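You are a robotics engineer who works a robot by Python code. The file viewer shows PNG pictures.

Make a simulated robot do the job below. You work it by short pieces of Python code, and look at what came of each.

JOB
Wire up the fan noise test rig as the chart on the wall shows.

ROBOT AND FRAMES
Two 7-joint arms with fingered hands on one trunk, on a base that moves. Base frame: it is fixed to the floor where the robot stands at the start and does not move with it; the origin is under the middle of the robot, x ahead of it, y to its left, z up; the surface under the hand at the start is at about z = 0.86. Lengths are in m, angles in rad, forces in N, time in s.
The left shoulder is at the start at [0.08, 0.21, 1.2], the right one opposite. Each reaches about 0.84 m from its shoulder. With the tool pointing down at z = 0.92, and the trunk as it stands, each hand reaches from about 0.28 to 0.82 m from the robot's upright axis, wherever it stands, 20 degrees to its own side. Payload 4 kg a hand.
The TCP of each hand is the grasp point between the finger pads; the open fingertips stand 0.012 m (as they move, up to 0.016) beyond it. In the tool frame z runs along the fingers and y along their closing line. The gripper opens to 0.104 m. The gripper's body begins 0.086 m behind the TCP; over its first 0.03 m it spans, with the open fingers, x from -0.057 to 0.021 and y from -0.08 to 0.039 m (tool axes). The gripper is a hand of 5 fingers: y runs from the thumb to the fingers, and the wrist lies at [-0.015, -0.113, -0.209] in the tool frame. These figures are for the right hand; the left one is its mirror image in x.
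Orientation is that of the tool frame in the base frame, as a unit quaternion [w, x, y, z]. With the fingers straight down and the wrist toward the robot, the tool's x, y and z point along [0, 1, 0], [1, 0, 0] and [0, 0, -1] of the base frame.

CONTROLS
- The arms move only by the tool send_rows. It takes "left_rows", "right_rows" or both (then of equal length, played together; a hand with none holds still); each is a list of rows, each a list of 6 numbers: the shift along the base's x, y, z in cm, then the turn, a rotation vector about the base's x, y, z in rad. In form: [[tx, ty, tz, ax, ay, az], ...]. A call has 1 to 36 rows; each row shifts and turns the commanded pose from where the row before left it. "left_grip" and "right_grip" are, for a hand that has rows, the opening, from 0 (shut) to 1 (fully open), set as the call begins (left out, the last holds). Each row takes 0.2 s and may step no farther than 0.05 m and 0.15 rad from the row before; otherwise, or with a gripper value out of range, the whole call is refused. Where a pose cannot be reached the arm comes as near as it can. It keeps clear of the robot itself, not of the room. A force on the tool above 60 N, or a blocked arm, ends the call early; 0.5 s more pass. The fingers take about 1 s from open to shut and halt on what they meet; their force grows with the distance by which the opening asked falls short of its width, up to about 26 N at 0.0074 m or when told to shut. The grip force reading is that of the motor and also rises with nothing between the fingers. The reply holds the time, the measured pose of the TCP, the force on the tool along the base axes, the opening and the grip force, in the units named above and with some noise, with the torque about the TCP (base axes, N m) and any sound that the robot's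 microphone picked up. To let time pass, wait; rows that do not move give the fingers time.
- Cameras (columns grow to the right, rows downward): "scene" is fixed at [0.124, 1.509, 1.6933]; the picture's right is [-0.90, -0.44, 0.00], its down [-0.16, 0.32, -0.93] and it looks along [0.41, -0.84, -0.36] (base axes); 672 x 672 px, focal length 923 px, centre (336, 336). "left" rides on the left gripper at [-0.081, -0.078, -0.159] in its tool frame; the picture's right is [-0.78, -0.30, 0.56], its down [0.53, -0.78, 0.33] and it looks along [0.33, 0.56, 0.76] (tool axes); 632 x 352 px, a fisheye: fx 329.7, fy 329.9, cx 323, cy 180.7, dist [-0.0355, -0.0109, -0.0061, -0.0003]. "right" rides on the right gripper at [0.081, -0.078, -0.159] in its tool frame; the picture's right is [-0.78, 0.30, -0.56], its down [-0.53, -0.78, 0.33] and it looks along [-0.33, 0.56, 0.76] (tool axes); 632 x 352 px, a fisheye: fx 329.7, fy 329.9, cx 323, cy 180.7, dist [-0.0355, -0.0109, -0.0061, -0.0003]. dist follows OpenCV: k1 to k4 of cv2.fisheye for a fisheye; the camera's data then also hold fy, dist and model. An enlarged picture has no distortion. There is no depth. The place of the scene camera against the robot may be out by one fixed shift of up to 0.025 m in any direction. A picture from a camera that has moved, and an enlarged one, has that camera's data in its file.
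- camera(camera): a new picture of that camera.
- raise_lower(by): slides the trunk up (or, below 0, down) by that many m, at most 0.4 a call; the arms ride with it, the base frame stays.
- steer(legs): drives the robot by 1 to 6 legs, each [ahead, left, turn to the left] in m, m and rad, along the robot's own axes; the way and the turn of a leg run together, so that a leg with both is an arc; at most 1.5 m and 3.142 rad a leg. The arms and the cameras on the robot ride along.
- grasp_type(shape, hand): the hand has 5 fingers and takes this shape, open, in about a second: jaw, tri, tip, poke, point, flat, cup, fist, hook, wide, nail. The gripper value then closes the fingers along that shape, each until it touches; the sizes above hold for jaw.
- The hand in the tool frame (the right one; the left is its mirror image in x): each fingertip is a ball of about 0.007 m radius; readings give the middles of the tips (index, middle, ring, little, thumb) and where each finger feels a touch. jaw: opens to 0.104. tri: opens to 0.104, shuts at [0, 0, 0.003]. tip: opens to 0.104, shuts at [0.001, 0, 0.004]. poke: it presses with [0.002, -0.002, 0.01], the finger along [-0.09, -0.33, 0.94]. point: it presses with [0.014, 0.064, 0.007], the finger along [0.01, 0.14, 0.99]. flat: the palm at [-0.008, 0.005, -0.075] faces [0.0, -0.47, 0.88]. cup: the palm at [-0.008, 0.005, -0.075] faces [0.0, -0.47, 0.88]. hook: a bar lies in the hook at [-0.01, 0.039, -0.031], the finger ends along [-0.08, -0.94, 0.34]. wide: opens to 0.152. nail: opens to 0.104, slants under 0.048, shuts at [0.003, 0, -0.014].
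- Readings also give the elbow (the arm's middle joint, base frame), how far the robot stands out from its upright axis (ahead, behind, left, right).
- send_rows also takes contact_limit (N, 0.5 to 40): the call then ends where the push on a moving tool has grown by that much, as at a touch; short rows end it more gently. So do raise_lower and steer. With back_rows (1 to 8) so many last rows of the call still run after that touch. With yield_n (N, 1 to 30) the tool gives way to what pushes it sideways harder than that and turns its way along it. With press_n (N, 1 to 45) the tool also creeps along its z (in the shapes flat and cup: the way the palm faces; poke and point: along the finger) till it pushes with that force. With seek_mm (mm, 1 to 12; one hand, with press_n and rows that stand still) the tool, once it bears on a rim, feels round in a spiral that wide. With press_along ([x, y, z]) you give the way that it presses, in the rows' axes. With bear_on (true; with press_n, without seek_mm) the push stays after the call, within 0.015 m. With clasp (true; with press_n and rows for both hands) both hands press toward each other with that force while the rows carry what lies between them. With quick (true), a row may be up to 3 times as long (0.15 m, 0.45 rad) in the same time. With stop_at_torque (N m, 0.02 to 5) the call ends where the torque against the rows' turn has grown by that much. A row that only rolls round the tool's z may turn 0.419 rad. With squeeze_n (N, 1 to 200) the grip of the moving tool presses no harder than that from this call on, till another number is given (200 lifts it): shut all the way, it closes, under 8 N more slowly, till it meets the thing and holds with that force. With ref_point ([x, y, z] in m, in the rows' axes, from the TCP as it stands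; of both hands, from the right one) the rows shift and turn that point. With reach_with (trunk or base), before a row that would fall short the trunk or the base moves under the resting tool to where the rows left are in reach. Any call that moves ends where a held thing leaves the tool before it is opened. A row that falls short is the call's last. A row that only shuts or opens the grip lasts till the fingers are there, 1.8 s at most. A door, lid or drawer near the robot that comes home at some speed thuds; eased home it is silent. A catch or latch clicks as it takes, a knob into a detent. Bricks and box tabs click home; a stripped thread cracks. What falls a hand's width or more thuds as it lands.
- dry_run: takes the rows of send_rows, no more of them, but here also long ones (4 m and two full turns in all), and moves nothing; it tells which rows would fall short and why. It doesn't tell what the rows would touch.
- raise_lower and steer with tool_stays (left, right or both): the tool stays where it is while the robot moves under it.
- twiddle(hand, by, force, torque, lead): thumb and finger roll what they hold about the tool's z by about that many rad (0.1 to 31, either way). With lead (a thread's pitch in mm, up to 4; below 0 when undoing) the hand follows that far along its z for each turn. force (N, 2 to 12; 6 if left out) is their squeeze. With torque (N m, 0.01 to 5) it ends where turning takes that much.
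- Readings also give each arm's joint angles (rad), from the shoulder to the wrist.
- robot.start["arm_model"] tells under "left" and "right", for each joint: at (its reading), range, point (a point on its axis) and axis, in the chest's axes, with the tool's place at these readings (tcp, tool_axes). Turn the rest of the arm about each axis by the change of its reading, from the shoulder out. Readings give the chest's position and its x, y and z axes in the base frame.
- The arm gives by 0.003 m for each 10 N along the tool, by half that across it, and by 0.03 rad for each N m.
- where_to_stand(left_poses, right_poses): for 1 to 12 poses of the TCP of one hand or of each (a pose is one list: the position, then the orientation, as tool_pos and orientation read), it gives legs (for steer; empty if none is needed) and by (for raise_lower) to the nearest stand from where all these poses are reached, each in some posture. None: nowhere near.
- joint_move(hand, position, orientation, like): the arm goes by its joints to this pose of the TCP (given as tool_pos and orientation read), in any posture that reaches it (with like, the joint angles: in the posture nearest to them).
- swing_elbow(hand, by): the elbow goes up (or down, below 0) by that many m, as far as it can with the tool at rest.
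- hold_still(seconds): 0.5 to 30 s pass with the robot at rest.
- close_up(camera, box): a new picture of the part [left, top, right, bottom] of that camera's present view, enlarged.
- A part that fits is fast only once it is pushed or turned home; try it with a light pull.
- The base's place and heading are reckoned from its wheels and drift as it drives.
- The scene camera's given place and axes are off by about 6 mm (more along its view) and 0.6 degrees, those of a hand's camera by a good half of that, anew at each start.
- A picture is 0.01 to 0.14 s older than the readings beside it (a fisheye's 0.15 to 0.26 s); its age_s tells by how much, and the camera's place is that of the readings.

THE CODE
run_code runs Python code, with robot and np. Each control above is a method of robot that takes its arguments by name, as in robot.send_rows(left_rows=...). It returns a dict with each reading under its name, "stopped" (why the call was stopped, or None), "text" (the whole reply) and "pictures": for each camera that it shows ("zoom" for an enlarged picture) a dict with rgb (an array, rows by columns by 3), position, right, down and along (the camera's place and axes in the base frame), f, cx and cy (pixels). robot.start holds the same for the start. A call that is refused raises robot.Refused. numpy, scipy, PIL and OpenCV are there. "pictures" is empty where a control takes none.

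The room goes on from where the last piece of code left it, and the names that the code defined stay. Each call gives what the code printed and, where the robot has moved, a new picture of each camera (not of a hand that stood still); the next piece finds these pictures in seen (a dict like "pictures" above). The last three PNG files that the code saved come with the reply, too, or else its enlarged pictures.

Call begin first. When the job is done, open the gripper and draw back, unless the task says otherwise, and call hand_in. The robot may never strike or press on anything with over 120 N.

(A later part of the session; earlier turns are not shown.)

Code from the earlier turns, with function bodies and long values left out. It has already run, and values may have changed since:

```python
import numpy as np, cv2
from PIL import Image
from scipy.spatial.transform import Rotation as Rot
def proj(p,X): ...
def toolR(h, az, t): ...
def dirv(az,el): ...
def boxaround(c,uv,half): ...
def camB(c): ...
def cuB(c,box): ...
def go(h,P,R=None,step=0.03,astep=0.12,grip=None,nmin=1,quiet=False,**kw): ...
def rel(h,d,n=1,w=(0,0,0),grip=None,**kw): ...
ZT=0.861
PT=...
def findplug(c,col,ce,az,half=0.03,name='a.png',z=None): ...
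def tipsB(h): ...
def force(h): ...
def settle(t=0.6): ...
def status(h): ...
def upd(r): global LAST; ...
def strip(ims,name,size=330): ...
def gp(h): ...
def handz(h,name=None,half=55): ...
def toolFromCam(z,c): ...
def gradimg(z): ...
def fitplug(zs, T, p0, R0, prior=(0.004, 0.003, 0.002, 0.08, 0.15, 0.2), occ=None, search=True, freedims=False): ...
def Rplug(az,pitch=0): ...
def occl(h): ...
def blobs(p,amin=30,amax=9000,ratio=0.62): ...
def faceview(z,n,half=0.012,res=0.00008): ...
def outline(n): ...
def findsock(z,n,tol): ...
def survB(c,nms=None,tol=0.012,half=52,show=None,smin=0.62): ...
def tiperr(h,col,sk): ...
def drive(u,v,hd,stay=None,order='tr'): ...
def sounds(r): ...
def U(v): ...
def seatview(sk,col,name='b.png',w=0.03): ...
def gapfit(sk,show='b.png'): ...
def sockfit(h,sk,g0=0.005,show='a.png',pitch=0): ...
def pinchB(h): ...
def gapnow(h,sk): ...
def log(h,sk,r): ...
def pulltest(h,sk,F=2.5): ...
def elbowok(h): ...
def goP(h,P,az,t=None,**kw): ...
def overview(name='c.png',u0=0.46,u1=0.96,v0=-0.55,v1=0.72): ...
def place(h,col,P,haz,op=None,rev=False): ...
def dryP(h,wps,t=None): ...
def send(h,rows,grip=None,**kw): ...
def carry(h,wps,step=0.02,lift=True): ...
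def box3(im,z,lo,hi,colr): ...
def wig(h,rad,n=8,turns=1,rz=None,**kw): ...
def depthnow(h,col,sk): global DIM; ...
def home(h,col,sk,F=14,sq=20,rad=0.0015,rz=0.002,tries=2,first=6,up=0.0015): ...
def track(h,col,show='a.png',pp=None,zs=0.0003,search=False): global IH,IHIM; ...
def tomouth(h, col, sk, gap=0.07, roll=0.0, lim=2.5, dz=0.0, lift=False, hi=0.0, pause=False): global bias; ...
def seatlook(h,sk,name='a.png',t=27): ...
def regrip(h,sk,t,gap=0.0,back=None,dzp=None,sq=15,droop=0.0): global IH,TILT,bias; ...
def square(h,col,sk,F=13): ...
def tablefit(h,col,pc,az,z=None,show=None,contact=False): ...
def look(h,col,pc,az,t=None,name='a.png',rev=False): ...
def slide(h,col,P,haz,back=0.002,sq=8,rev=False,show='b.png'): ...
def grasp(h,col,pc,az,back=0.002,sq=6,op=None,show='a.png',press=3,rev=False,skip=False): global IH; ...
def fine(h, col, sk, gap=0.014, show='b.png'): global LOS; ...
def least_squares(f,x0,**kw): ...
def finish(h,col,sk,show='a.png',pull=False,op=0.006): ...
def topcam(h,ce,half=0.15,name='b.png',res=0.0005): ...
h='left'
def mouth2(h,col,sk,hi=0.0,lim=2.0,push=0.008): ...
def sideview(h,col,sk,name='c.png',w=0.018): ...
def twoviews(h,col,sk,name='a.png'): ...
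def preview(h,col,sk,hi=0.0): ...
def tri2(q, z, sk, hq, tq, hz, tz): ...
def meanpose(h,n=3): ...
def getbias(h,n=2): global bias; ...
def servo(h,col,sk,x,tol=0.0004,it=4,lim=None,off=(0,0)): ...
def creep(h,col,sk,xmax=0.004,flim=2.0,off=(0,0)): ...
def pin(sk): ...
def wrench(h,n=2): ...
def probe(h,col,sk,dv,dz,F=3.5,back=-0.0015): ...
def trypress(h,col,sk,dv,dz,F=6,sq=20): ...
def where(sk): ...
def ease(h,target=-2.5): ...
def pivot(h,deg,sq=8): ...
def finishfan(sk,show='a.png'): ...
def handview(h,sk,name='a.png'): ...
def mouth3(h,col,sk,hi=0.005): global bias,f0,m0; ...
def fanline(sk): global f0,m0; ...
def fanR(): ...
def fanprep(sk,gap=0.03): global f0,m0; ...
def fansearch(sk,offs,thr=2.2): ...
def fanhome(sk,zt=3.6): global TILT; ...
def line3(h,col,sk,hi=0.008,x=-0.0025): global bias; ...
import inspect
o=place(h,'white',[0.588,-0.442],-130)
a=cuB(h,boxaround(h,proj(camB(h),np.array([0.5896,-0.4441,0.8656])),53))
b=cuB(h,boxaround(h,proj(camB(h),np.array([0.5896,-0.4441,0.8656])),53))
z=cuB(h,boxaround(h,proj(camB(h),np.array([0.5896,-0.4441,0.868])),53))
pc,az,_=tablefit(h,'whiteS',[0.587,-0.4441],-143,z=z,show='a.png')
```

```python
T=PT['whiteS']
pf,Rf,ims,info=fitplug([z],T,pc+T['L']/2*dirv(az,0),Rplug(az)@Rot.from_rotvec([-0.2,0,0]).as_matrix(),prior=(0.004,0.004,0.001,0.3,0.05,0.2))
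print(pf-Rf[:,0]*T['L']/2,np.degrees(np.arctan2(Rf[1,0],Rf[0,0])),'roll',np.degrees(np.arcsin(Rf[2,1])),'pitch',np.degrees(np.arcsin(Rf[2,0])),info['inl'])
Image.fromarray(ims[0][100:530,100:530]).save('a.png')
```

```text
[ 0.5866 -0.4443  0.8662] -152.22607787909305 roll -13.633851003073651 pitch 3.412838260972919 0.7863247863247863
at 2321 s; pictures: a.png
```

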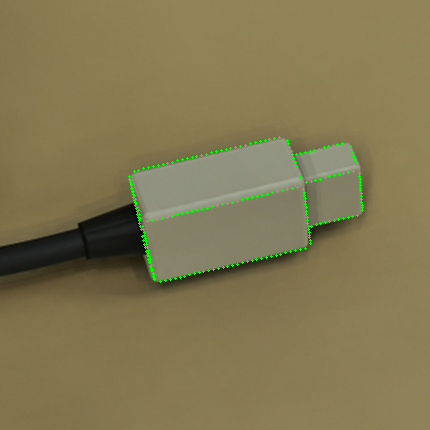

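```python
pc=np.array([0.5866,-0.4443,0]); az=-150; lf=dirv(az+90,0)
dryP(h,[(pc+0.011*lf+[0,0,0.90],az),(pc+0.011*lf+[0,0,0.872],az)])
rel(h,[0,0,0],n=3,grip=0.04/0.104)
goP(h,pc+0.010*lf+[0,0,0.905],az); settle(0.5); elbowok(h)
tp=tipsB(h); print([ (Rplug(az).T@(t-pc-[0,0,ZT])*1000).round(1) for t in tp])
```

```text
2 every row is in reach
[array([-0.4, 37. , 43.8]), array([ -1.5, -19.5,  44.9])]
at 2323 s; pictures: scene, left
```

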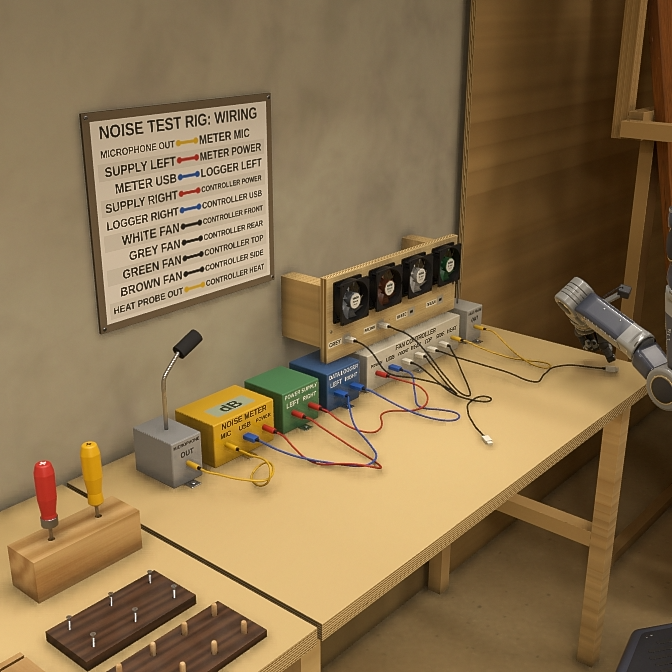

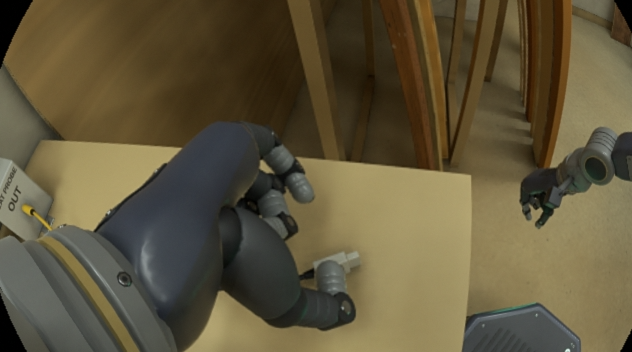

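```python
rel(h,list(0.004*lf+[0,0,-0.029]),n=4); settle(0.5)
print([ (Rplug(az).T@(t-pc-[0,0,ZT])*1000).round(1) for t in tipsB(h)])
a=handz(h)
r=rel(h,0.016*lf,n=8,contact_limit=4); print(r['stopped']); settle(0.5)
print([ (Rplug(az).T@(t-pc-[0,0,ZT])*1000).round(1) for t in tipsB(h)])
b=handz(h); rel(h,list(-0.008*lf+[0,0,0.01]),n=3); settle(0.5); c=handz(h)
strip([a,b,c],'b.png',450)
```

```text
[array([-1.3, 43.9, 13.4]), array([ -2.5, -12.6,  14.5])]
None
[array([-0.5, 58.9, 15.5]), array([-1.7,  2.4, 16.6])]
at 2329 s; pictures: scene, left, b.png
```

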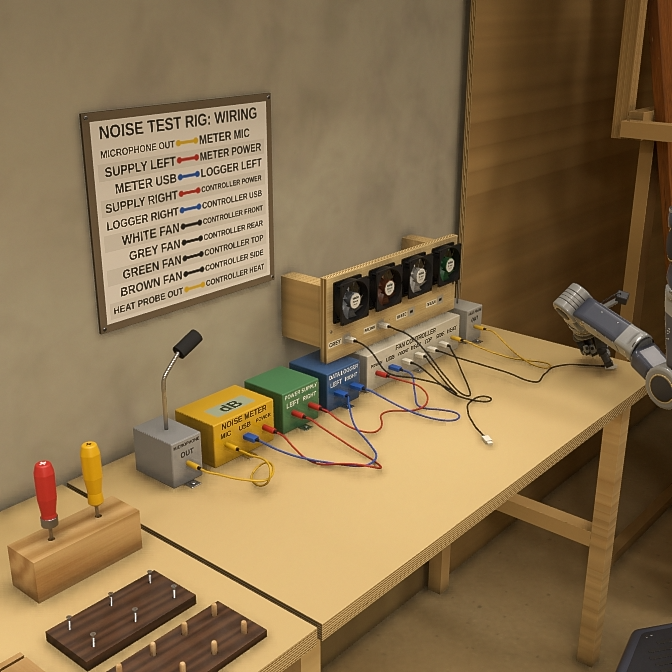

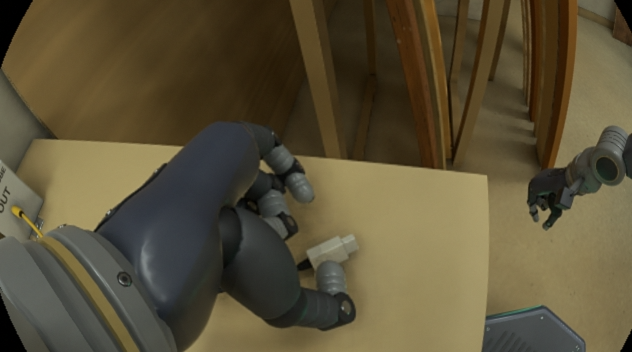

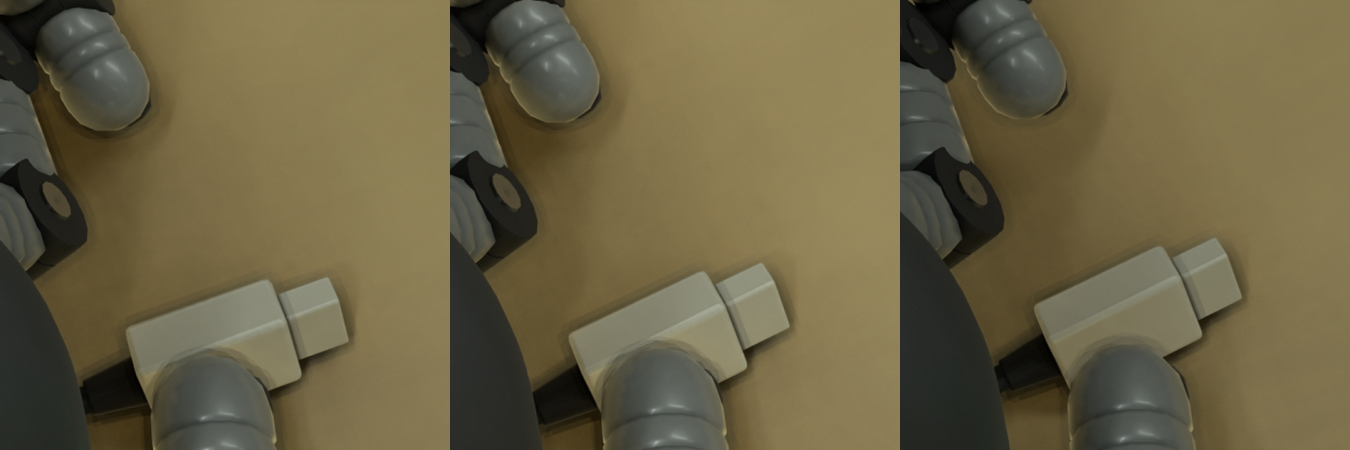

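```python
def sidefit(pc,az,roll=-0.2,show='a.png',col='whiteS',z=None):
    T=PT[col]; z=dict(z or cuB(h,boxaround(h,proj(camB(h),np.array([pc[0],pc[1],0.868])),53))); p,R=toolFromCam(z,h); oc=[(p+R@c_,r_) for c_,r_ in occl(h)]
    pf,Rf,ims,info=fitplug([z],T,np.array([pc[0],pc[1],ZT+T['h']/2])+T['L']/2*dirv(az,0),Rplug(az)@Rot.from_rotvec([roll,0,0]).as_matrix(),prior=(0.004,0.004,0.0004,0.3,0.05,0.2),occ=oc)
    c=pf-Rf[:,0]*T['L']/2; a=np.degrees(np.arctan2(Rf[1,0],Rf[0,0])); ro=np.degrees(np.arcsin(Rf[2,1]))
    print('sidefit',c,round(a,1),'roll %.1f pitch %.1f inl %.2f'%(ro,np.degrees(np.arcsin(Rf[2,0])),info['inl']))
    uv=proj(z,c).astype(int).clip(170,460); Image.fromarray(ims[0][uv[1]-170:uv[1]+170,uv[0]-170:uv[0]+170]).save(show); return c,a,ro
rel(h,list(-0.008*lf+[0,0,0.003]),n=2); settle(0.5)
pc,az,ro=sidefit(np.array([0.5866,-0.4443,0])+0.013*lf,-146)
```

```text
sidefit [ 0.5967 -0.4575  0.8677] -144.4 roll -20.8 pitch 1.3 inl 0.83
at 2330 s; pictures: scene, left, a.png
```

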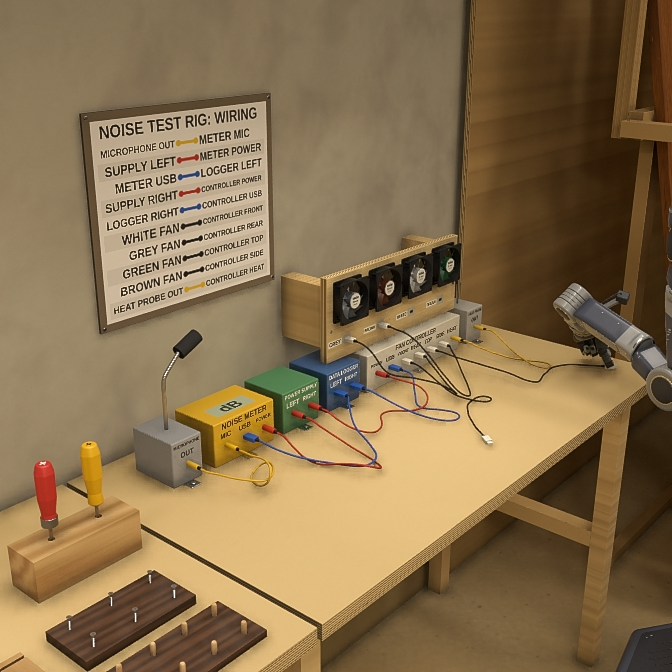

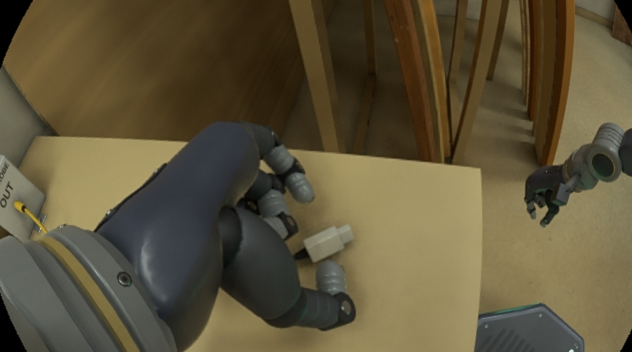

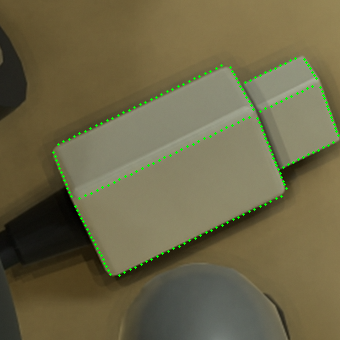

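```python
lf=dirv(az+90,0); P0=np.array([pc[0],pc[1],ZT])
th=lambda: (Rplug(az).T@(tipsB(h)[1]-P0)*1000).round(1)
print(th())
e=Rplug(az)@(np.array([0,-1.5,27])-th())/1000; rel(h,e,n=3); settle(0.5); print(th())
r=rel(h,[0,0,-0.008],n=8,contact_limit=1.2); print(r['stopped'],th(),force(h))
a=handz(h)
rel(h,0.006*lf,n=3,press_n=1.5,press_along=[0,0,-1]); print(th(),force(h)); b=handz(h)
rel(h,0.006*lf,n=3,press_n=1.5,press_along=[0,0,-1]); print(th(),force(h)); settle(0.5); c=handz(h)
strip([a,b,c],'b.png',450)
```

```text
[ -3.5 -29.5  29. ]
[ 2.2 -1.8 25.9]
stopped in row 6 (left hand): the force on the tool changed by as much as was asked; the commanded pose now lies on the row's line, as far along as the tool got [ 1.4 -0.7 23.2] [-0.2178 -0.3641 -0.4   ]
[ 1.5  3.8 22.2] [-0.3874 -0.5098 -0.1   ]
[ 1.6 10.7 18.3] [-0.2666 -0.1701  1.    ]
at 2336 s; pictures: scene, left, b.png
```

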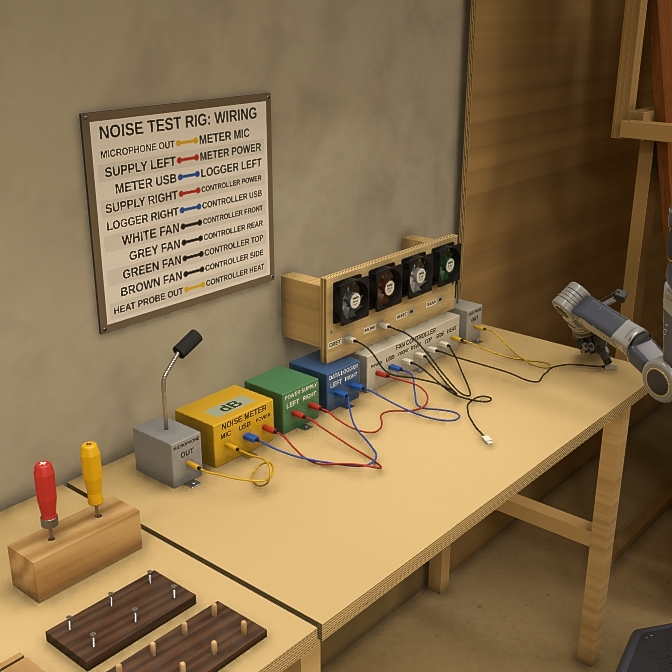

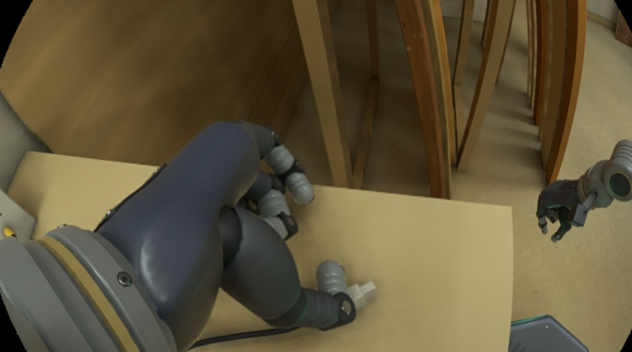

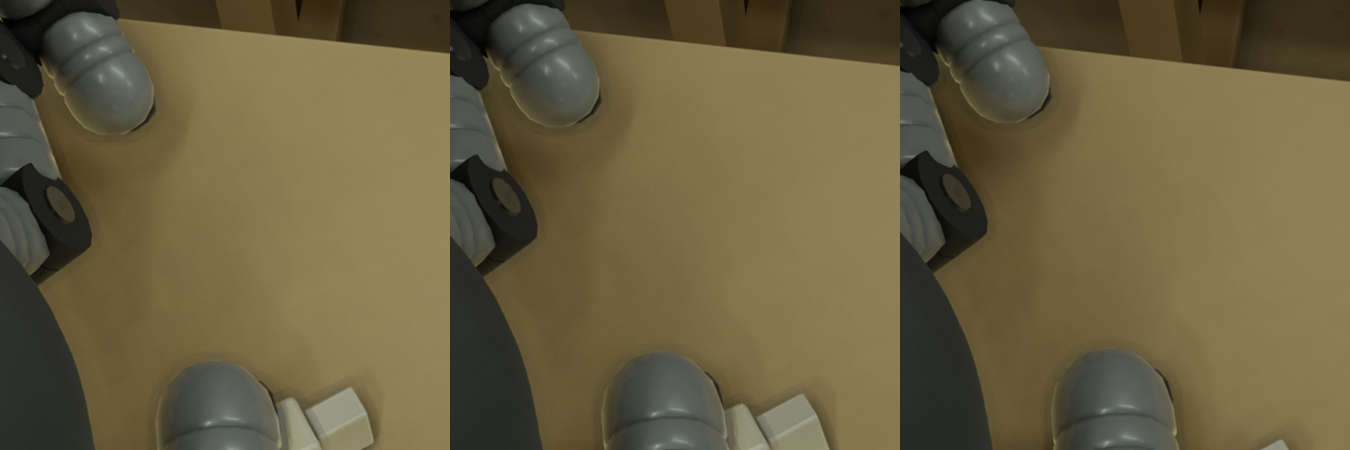

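```python
rel(h,[0,0,0.02],n=4); rel(h,list(-0.035*lf-0.015*dirv(az,0)+[0,0,0.005]),n=3); settle(0.5)
pc,az,ro=sidefit(pc,az,roll=-0.4)
z=cuB('scene',[520,310,660,420]); Image.fromarray(z['rgb']).save('b.png')
```

```text
sidefit [ 0.5962 -0.454   0.8685] -143.4 roll -20.9 pitch 1.4 inl 0.95
at 2339 s; pictures: scene, left, a.png, b.png
```

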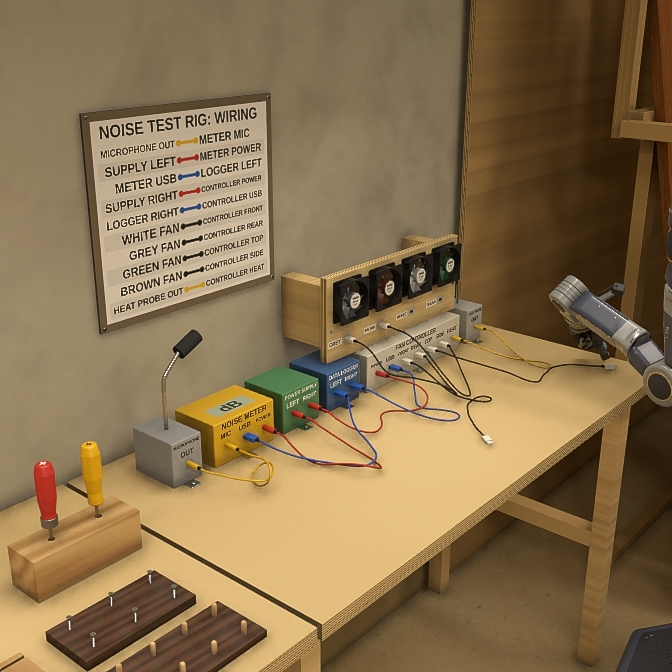

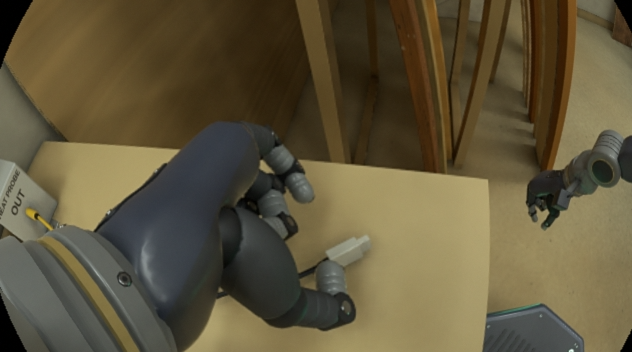

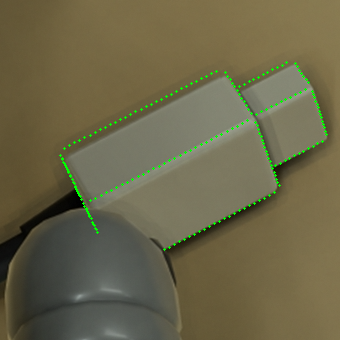

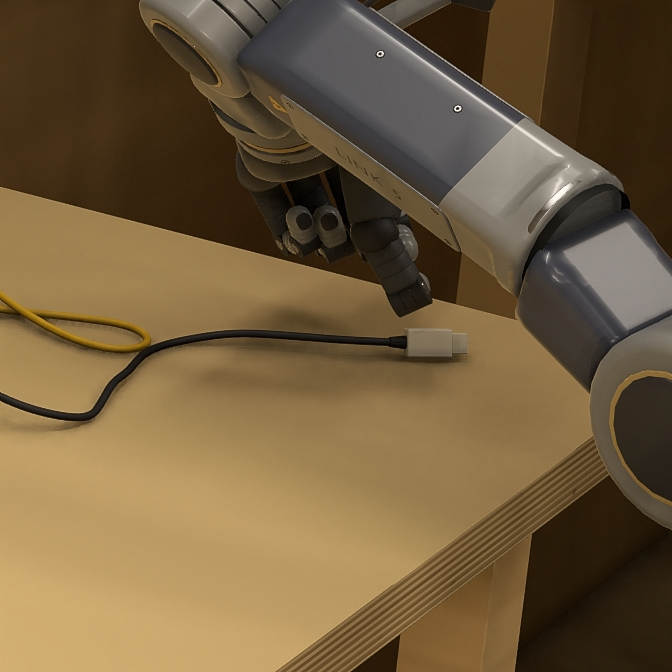

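```python
rel(h,[0,0,0],n=3,grip=0.023/0.104)
pc,az=grasp(h,'whiteS',pc,az,back=0.002,sq=7,op=0.023/0.104,show='b.png')
```

```text
tips mid [ 0.5977 -0.454   0.8699] want [ 0.5978 -0.4528  0.8683]
tablefit [ 0.5949 -0.454   0.8682] -142.3 inl 0.74 rel. pinch mm [ 2.9 -1.3 -2.2]
left open 0.0041 grip 6.4 tips [-0.0042, 0.007, -0.013] [-0.0029, -0.0131, -0.0154] touch [[-0.0013, 0.0036, -0.011], None, None, None, [-0.0014, -0.0071, -0.0109]] F [-0.8 -0.3  2.9]
tablefit [ 0.5969 -0.4568  0.8681] -146.3 inl 0.91 rel. pinch mm [ 3.3 -0.5 -0.7]
 front (fwd,left,up) mm [14.3 -1.2 -0.7] yaw -3.0 pitch 0.1 roll -0.5
at 2350 s; pictures: scene, left, b.png
```

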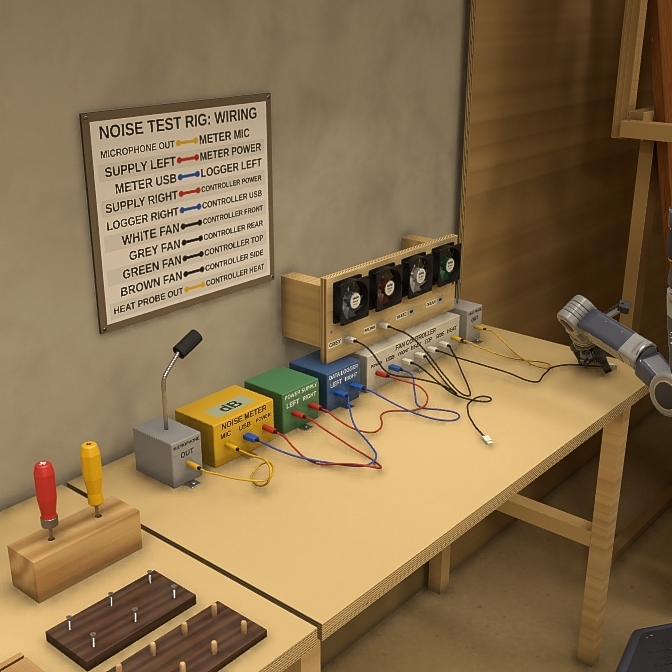

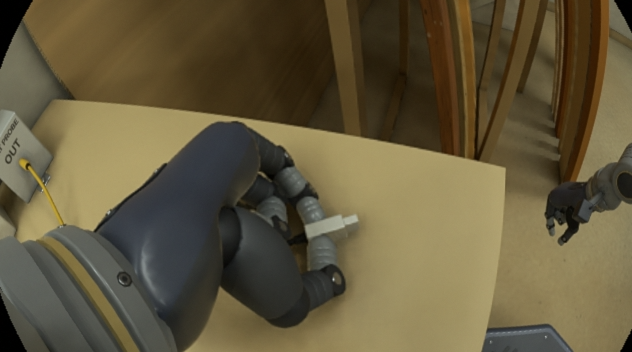

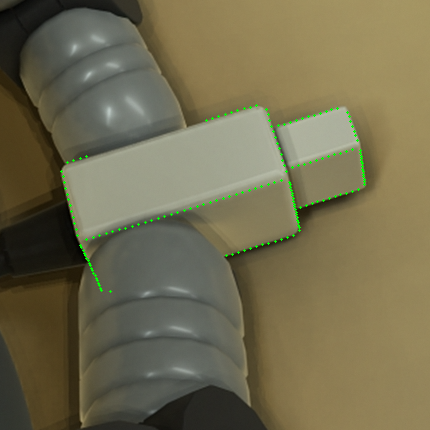

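```python
ok=carry(h,[([0.58,-0.43,0.89],-115),([0.575,-0.39,0.885],-90)],step=0.015); settle(0.5)
z=cuB('scene',[440,290,640,450]); Image.fromarray(z['rgb']).save('b.png')
```

```text
carried, opening 0.0041
at 2355 s; pictures: scene, left, b.png
```

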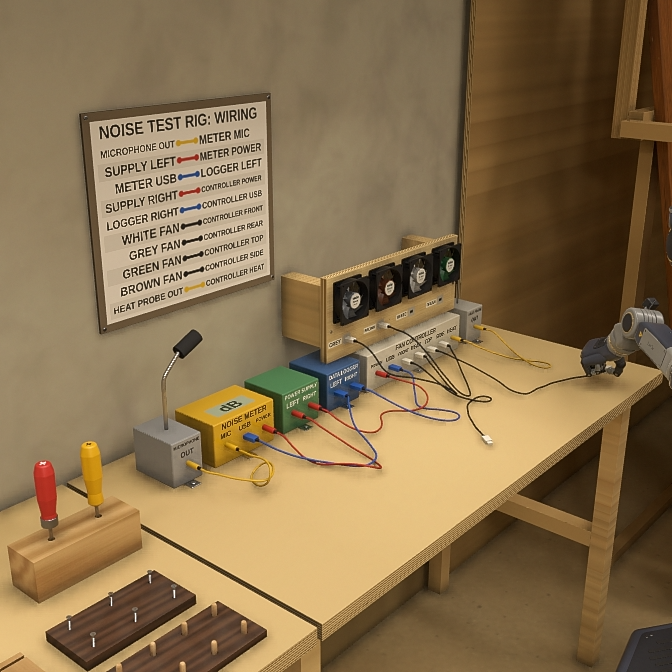

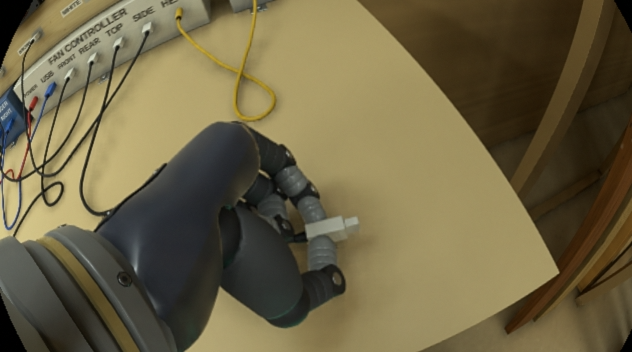

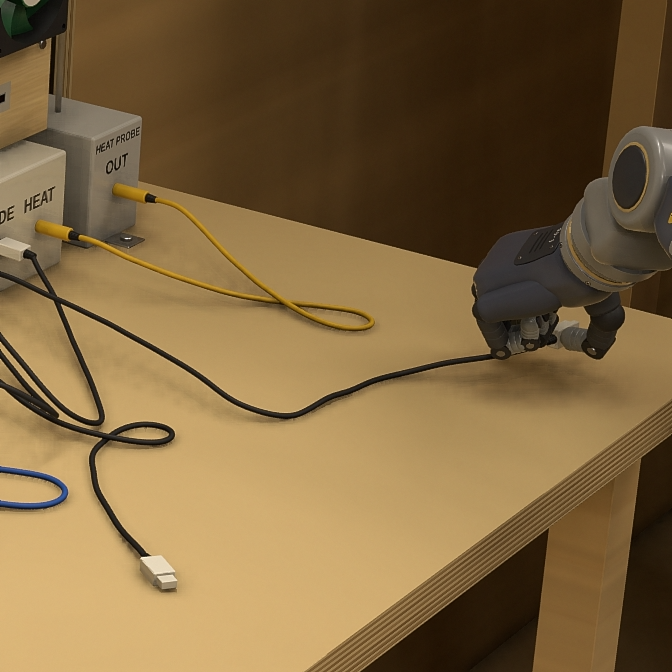

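```python
goP(h,[0.577,-0.392,0.878],-90,step=0.015)
r=rel(h,[0,0,-0.012],n=8,contact_limit=1.5); print(pinchB(h))
rel(h,[0,0,0],n=5,grip=0.042/0.104); settle(1.0); a=handz(h)
rel(h,[0,0,0.02],n=4); rel(h,[0.0,0.02,0.01],n=2); settle(1.0); b=handz(h)
z=cuB('scene',[520,310,660,420]); strip([a,b,z],'b.png',450)
```

```text
[ 0.5786 -0.3915  0.8691]
at 2363 s; pictures: scene, left, b.png
```

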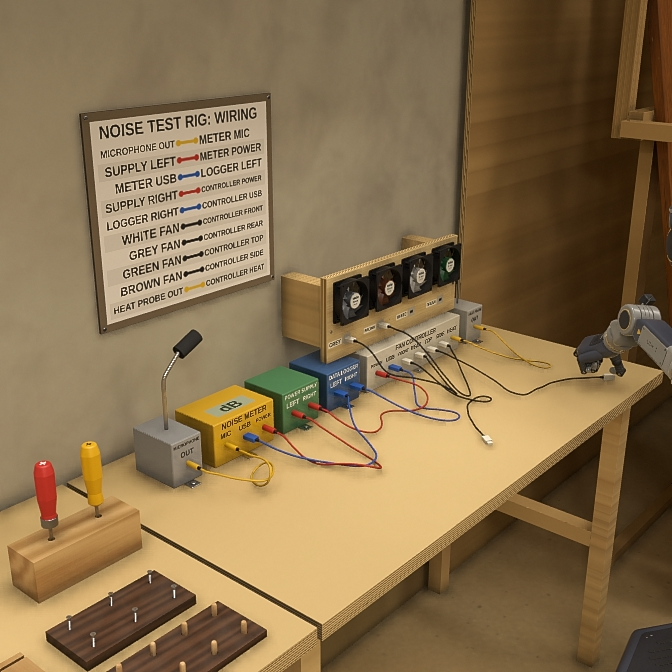

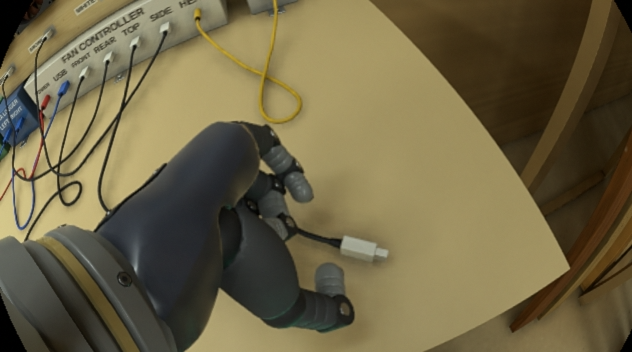

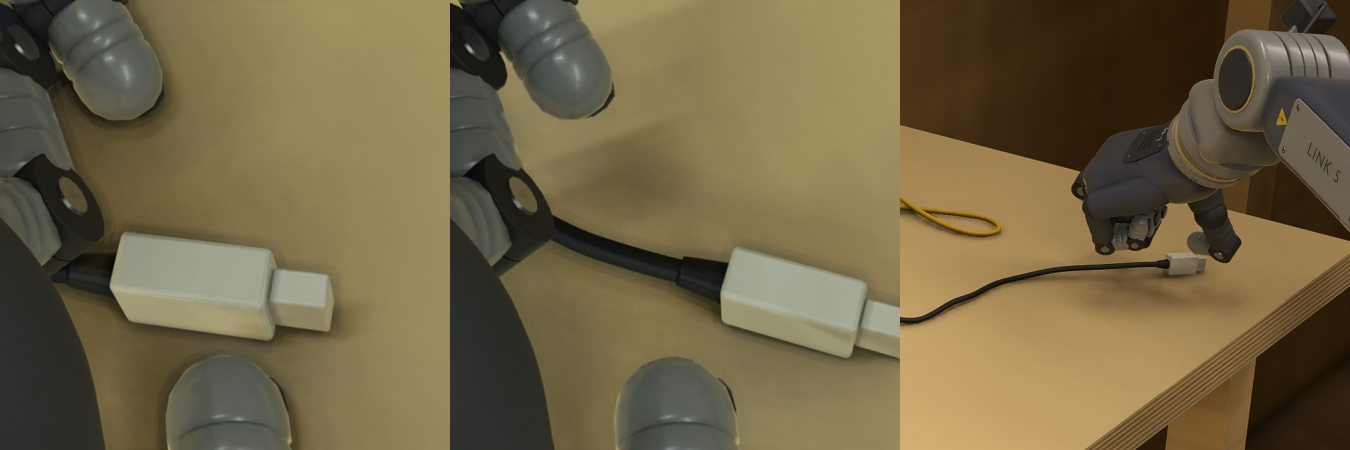

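```python
rel(h,[0,0,0.015],n=2); settle(0.5)
pc,az,ro=sidefit(np.array([0.571,-0.395,0]),-112,roll=0.1)
overview('c.png',v0=-0.55,v1=0.1)
```

```text
sidefit [ 0.5694 -0.3904  0.8686] -125.3 roll 1.6 pitch -4.5 inl 0.95
at 2365 s; pictures: scene, left, a.png, c.png
```

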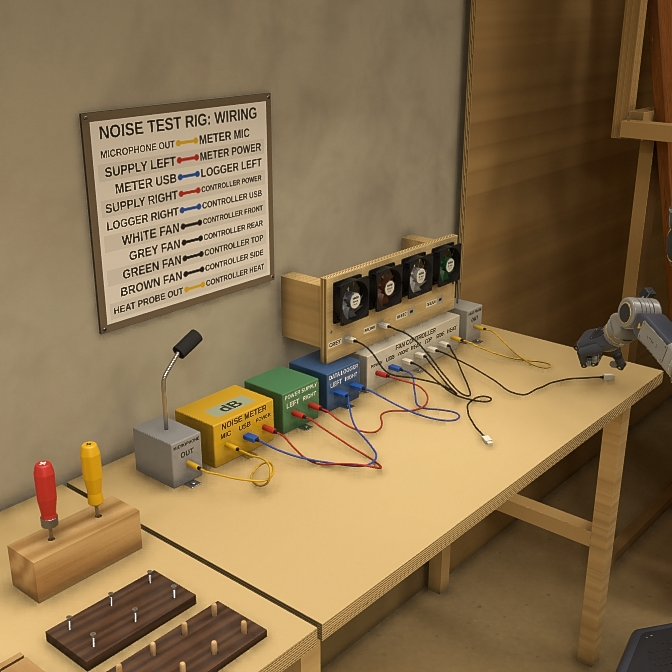

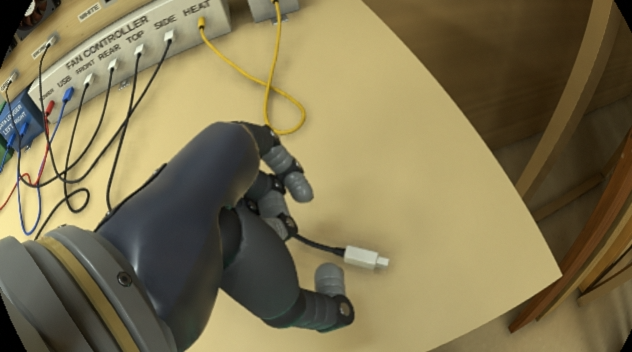

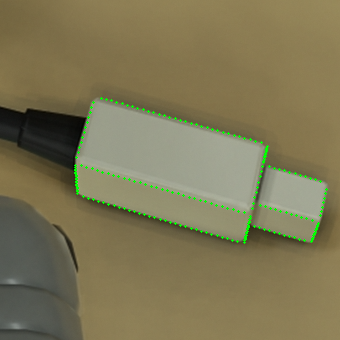

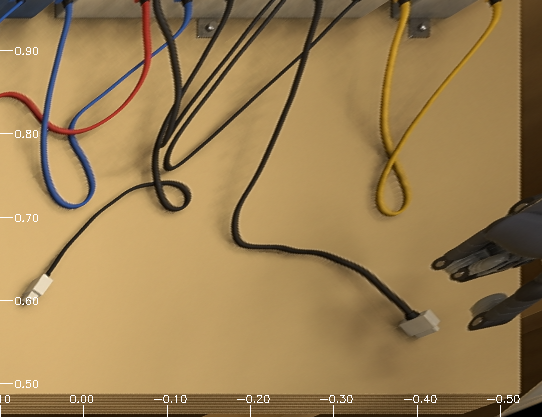

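```python
lf=dirv(az+90,0); P0=np.array([pc[0],pc[1],ZT]); haz=-120
th=lambda: (Rplug(az).T@(tipsB(h)[1]-P0)*1000).round(1)
goP(h,P0+0.02*lf+[0,0,0.04],haz); settle(0.5); elbowok(h)
pc,az,ro=sidefit(pc,az,roll=0.0); P0=np.array([pc[0],pc[1],ZT]); lf=dirv(az+90,0)
for k in range(2):
    rel(h,Rplug(az)@(np.array([0,-7.5,24])-th())/1000,n=3); settle(0.5); print(th())
fz0=wrench(h,2)[0]; print(fz0)
rel(h,[0,0,0],n=12,press_n=2.5,press_along=[0,0,-1]); print(th(),force(h)); status(h)
a=cuB(h,boxaround(h,proj(camB(h),pc),53)); Image.fromarray(a['rgb']).save('b.png')
```

```text
sidefit [ 0.5716 -0.3922  0.8687] -127.2 roll 1.4 pitch -4.2 inl 0.79
[ 1.  -8.8 25.3]
[-0.7 -5.9 22.7]
[0.1793 0.1276 0.165 ]
[-1.7 -5.  21.7] [ 0.5342 -0.4844  3.7   ]
left open 0.0428 grip 0.1 tips [-0.0007, 0.0279, -0.0133] [-0.0018, -0.0289, -0.0153] touch [None, None, None, None, [0.0021, -0.027, -0.0072]] F [ 0.5 -0.5  3.7]
at 2373 s; pictures: scene, left, a.png, b.png
```

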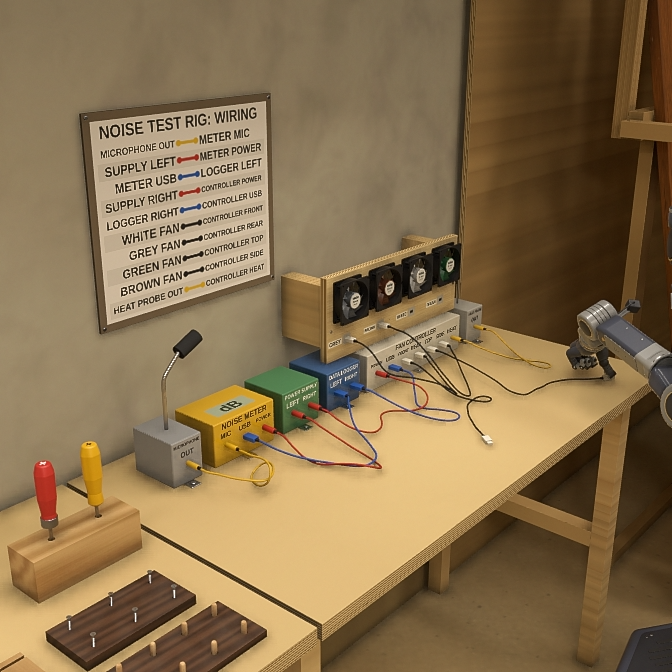

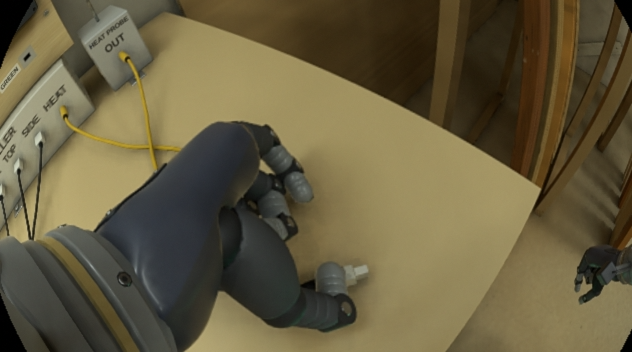

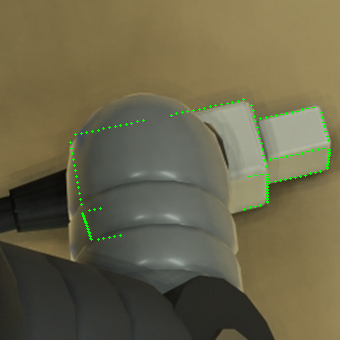

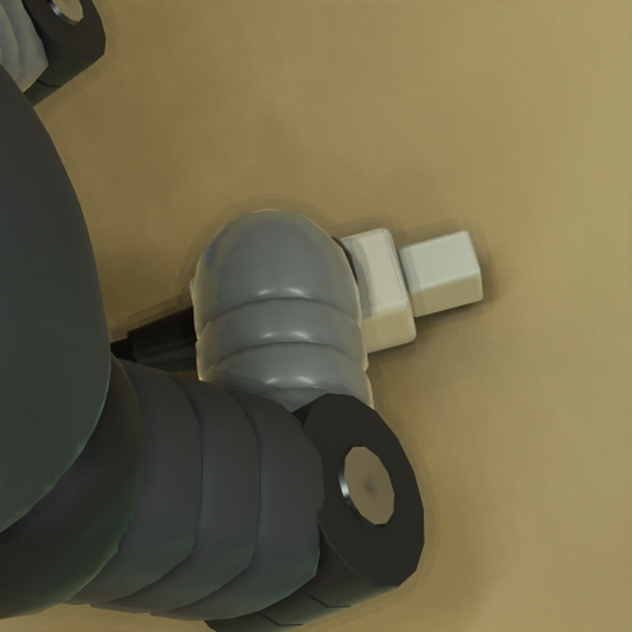

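```python
ims=[]
for k in range(3):
    rel(h,0.005*lf,n=5,press_n=2.5,press_along=[0,0,-1]); print(th(),force(h))
    ims.append(cuB(h,boxaround(h,proj(camB(h),pc+0.005*lf),53)))
strip(ims,'b.png',450)
```

```text
[-2.1 -0.8 21. ] [-0.5108  1.212   3.5   ]
[-0.6  3.9 21.7] [-0.9947  0.2656  0.3   ]
[ 0.6 11.4 20.3] [-0.3641  0.2178  1.1   ]
at 2378 s; pictures: scene, left, b.png
```

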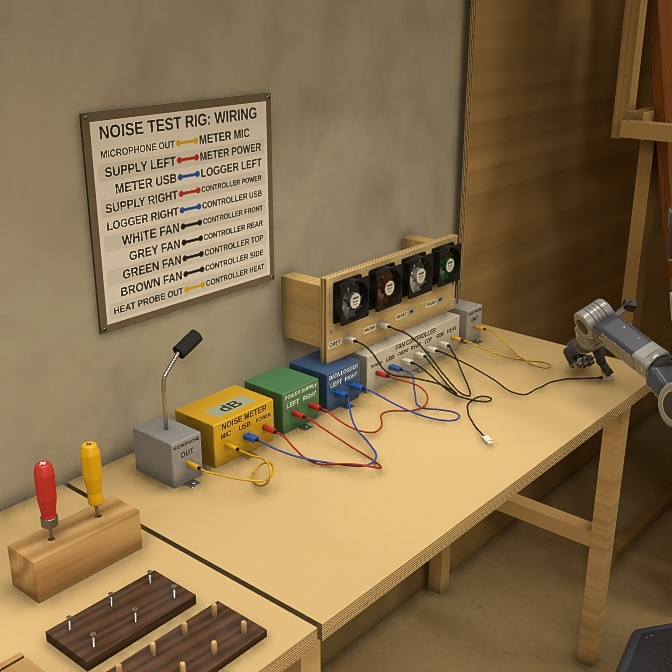

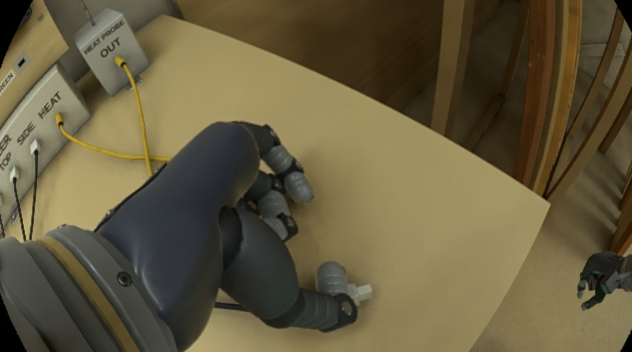

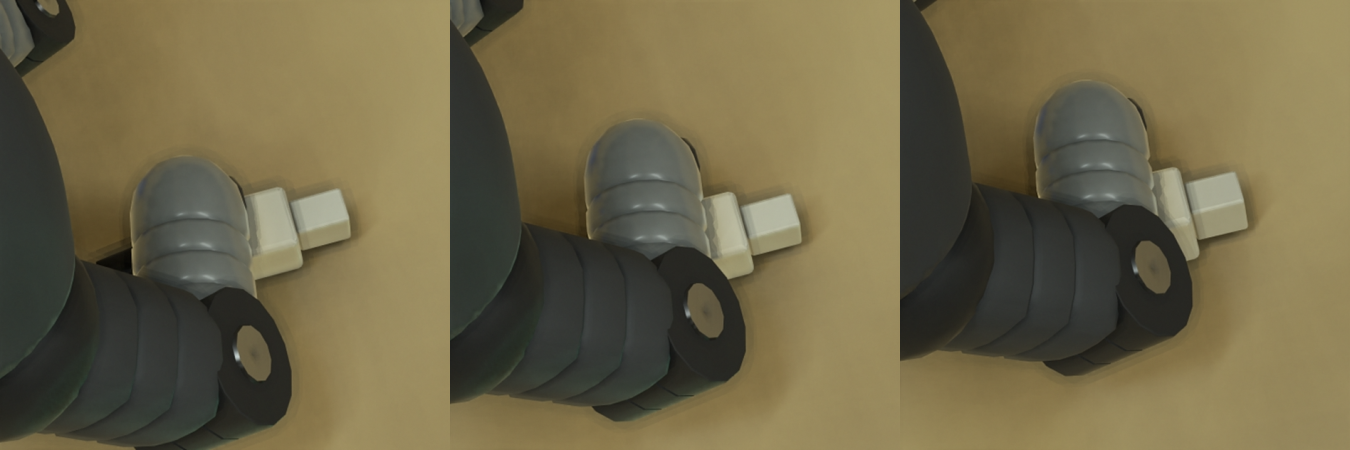

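```python
rel(h,[0,0,0.02],n=4); rel(h,list(-0.04*lf-0.02*dirv(az,0)+[0,0,0.005]),n=3,grip=0.023/0.104); settle(0.5)
pc,az,ro=sidefit(pc,az,roll=0.0)
if abs(ro)<30:
    pc,az=grasp(h,'whiteS',pc,az,back=0.002,sq=7,op=0.023/0.104,show='b.png')
```

```text
sidefit [ 0.5722 -0.3917  0.8684] -128.4 roll 1.8 pitch -1.7 inl 0.87
tips mid [ 0.575  -0.3879  0.8696] want [ 0.5735 -0.3901  0.8683]
tablefit [ 0.5724 -0.39    0.8678] -128.0 inl 0.99 rel. pinch mm [ 2.3 -0.6 -1.5]
left open 0.0045 grip 7.2 tips [-0.0036, 0.007, -0.0144] [-0.0033, -0.0127, -0.015] touch [[-0.0013, 0.003, -0.0097], None, None, None, [-0.0006, -0.0079, -0.013]] F [-1.  -0.5  2.5]
tablefit [ 0.5734 -0.3901  0.8681] -129.7 inl 0.93 rel. pinch mm [ 1.9 -0.4 -0.7]
 front (fwd,left,up) mm [12.9 -0.6 -0.7] yaw -1.0 pitch 0.1 roll -0.2
at 2390 s; pictures: scene, left, a.png, b.png
```

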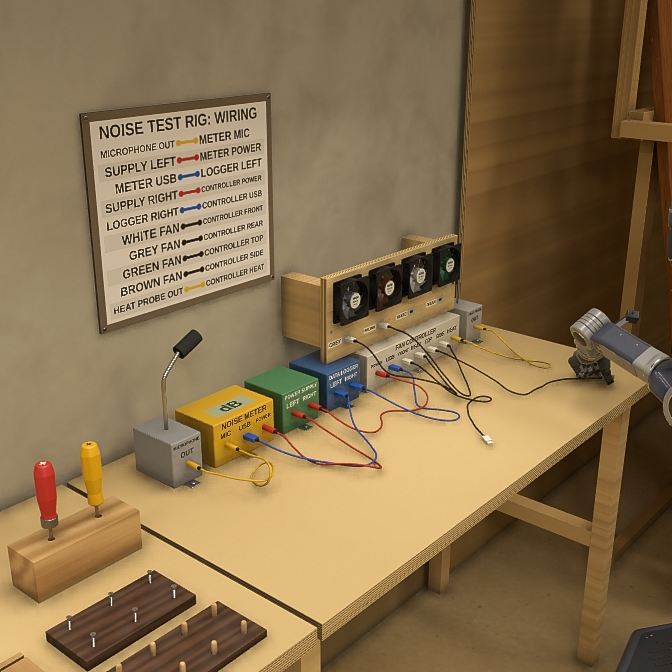

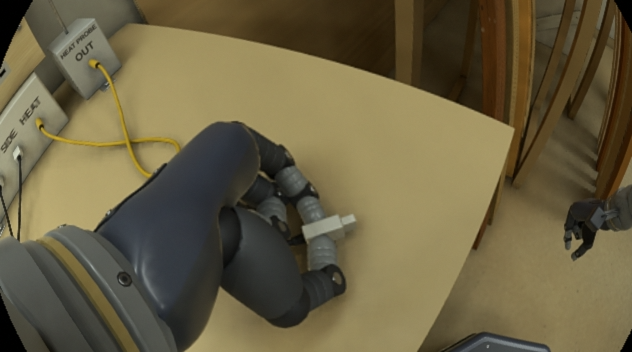

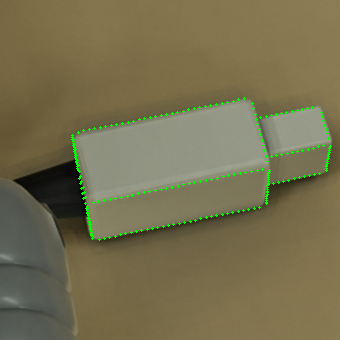

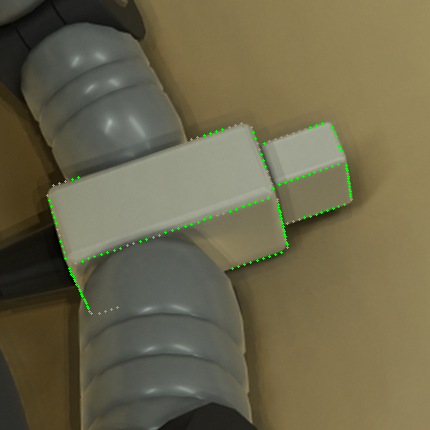

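```python
rel(h,[0,0,0],n=2,grip=0.0,squeeze_n=9)
ok=carry(h,[([0.62,-0.36,0.94],-110),([0.72,-0.30,1.01],-70)],step=0.015)
upd(robot.hold_still(seconds=20)); status(h)
a=cuB('scene',[420,250,620,450])
ok=carry(h,[([0.64,-0.35,0.93],-85),([0.60,-0.39,0.89],-95)],step=0.015,lift=False); settle(0.5)
b=cuB('scene',[440,270,640,470]); strip([a,b],'b.png',600)
```

```text
carried, opening 0.0045
left open 0.0046 grip 4.9 tips [-0.0042, 0.0075, -0.0142] [-0.0029, -0.013, -0.0157] touch [[-0.0035, 0.0014, -0.0119], None, None, None, [-0.0019, -0.0069, -0.0143]] F [-0.3 -0.2 -0.2]
carried, opening 0.0046
at 2420 s; pictures: scene, left, b.png
```

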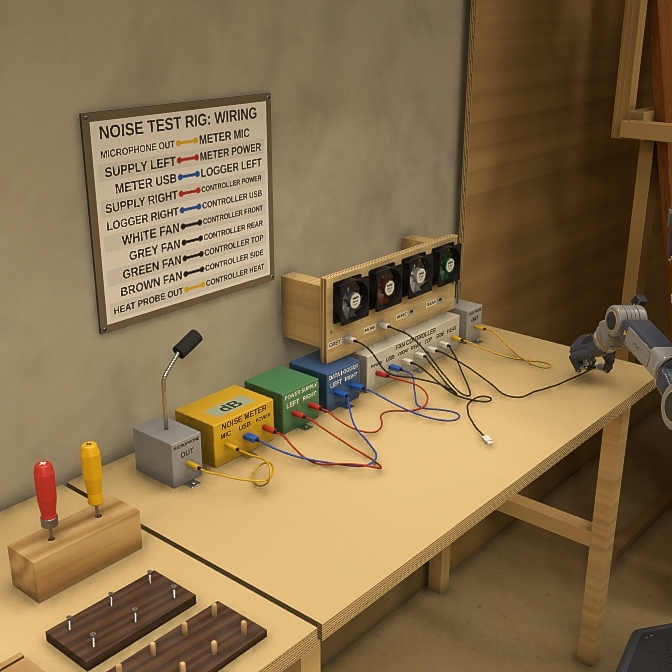

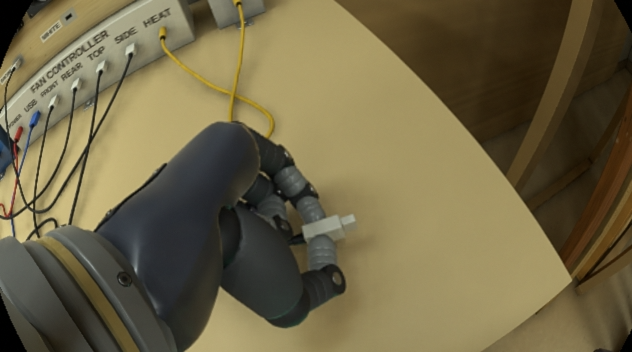

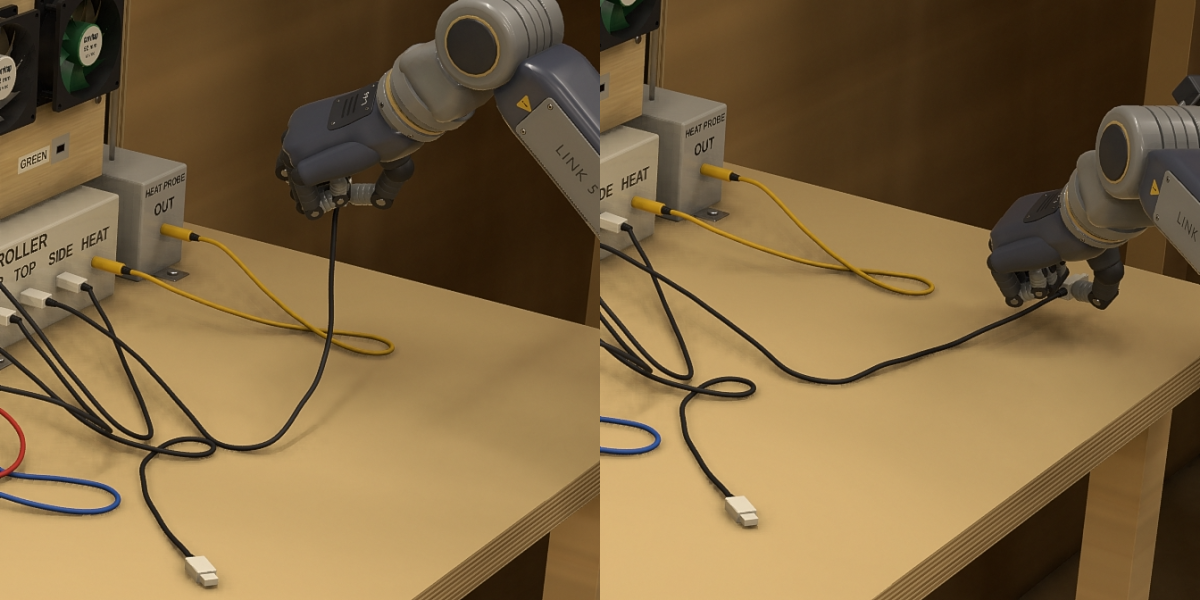

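```python
def rolled(az,deg,t=27): return Rot.from_rotvec(dirv(az,0)*np.radians(deg)).as_matrix()@toolR(h,az,t)
Rr=rolled(-95,-25); print((Rr@np.array([0,1,0])))   # finger side goes down
P=np.array([0.60,-0.39,0.893]); go(h,P-Rr@gp(h),Rr,step=0.01); settle(0.5); elbowok(h)
r=rel(h,[0,0,-0.024],n=12,contact_limit=2.0); print(r['stopped'],pinchB(h))
rel(h,[0,0,0.002],n=1)
rel(h,[0,0,0],n=5,grip=0.040/0.104); settle(1.0); a=handz(h)
rel(h,[0,0,0.02],n=4); goP(h,[0.595,-0.36,0.915],-95); settle(1.0); b=cuB(h,boxaround(h,proj(camB(h),np.array([0.60,-0.39,0.866])),53))
z=cuB('scene',[520,310,660,420]); strip([a,b,z],'b.png',450)
```

```text
[ 0.9029 -0.079  -0.4226]
stopped in row 10 (left hand): the force on the tool changed by as much as was asked; the commanded pose now lies on the row's line, as far along as the tool got [ 0.6002 -0.3895  0.8776]
go: off by [-0.0002 -0.0031  0.0034] 0.005
at 2431 s; pictures: scene, left, b.png
```

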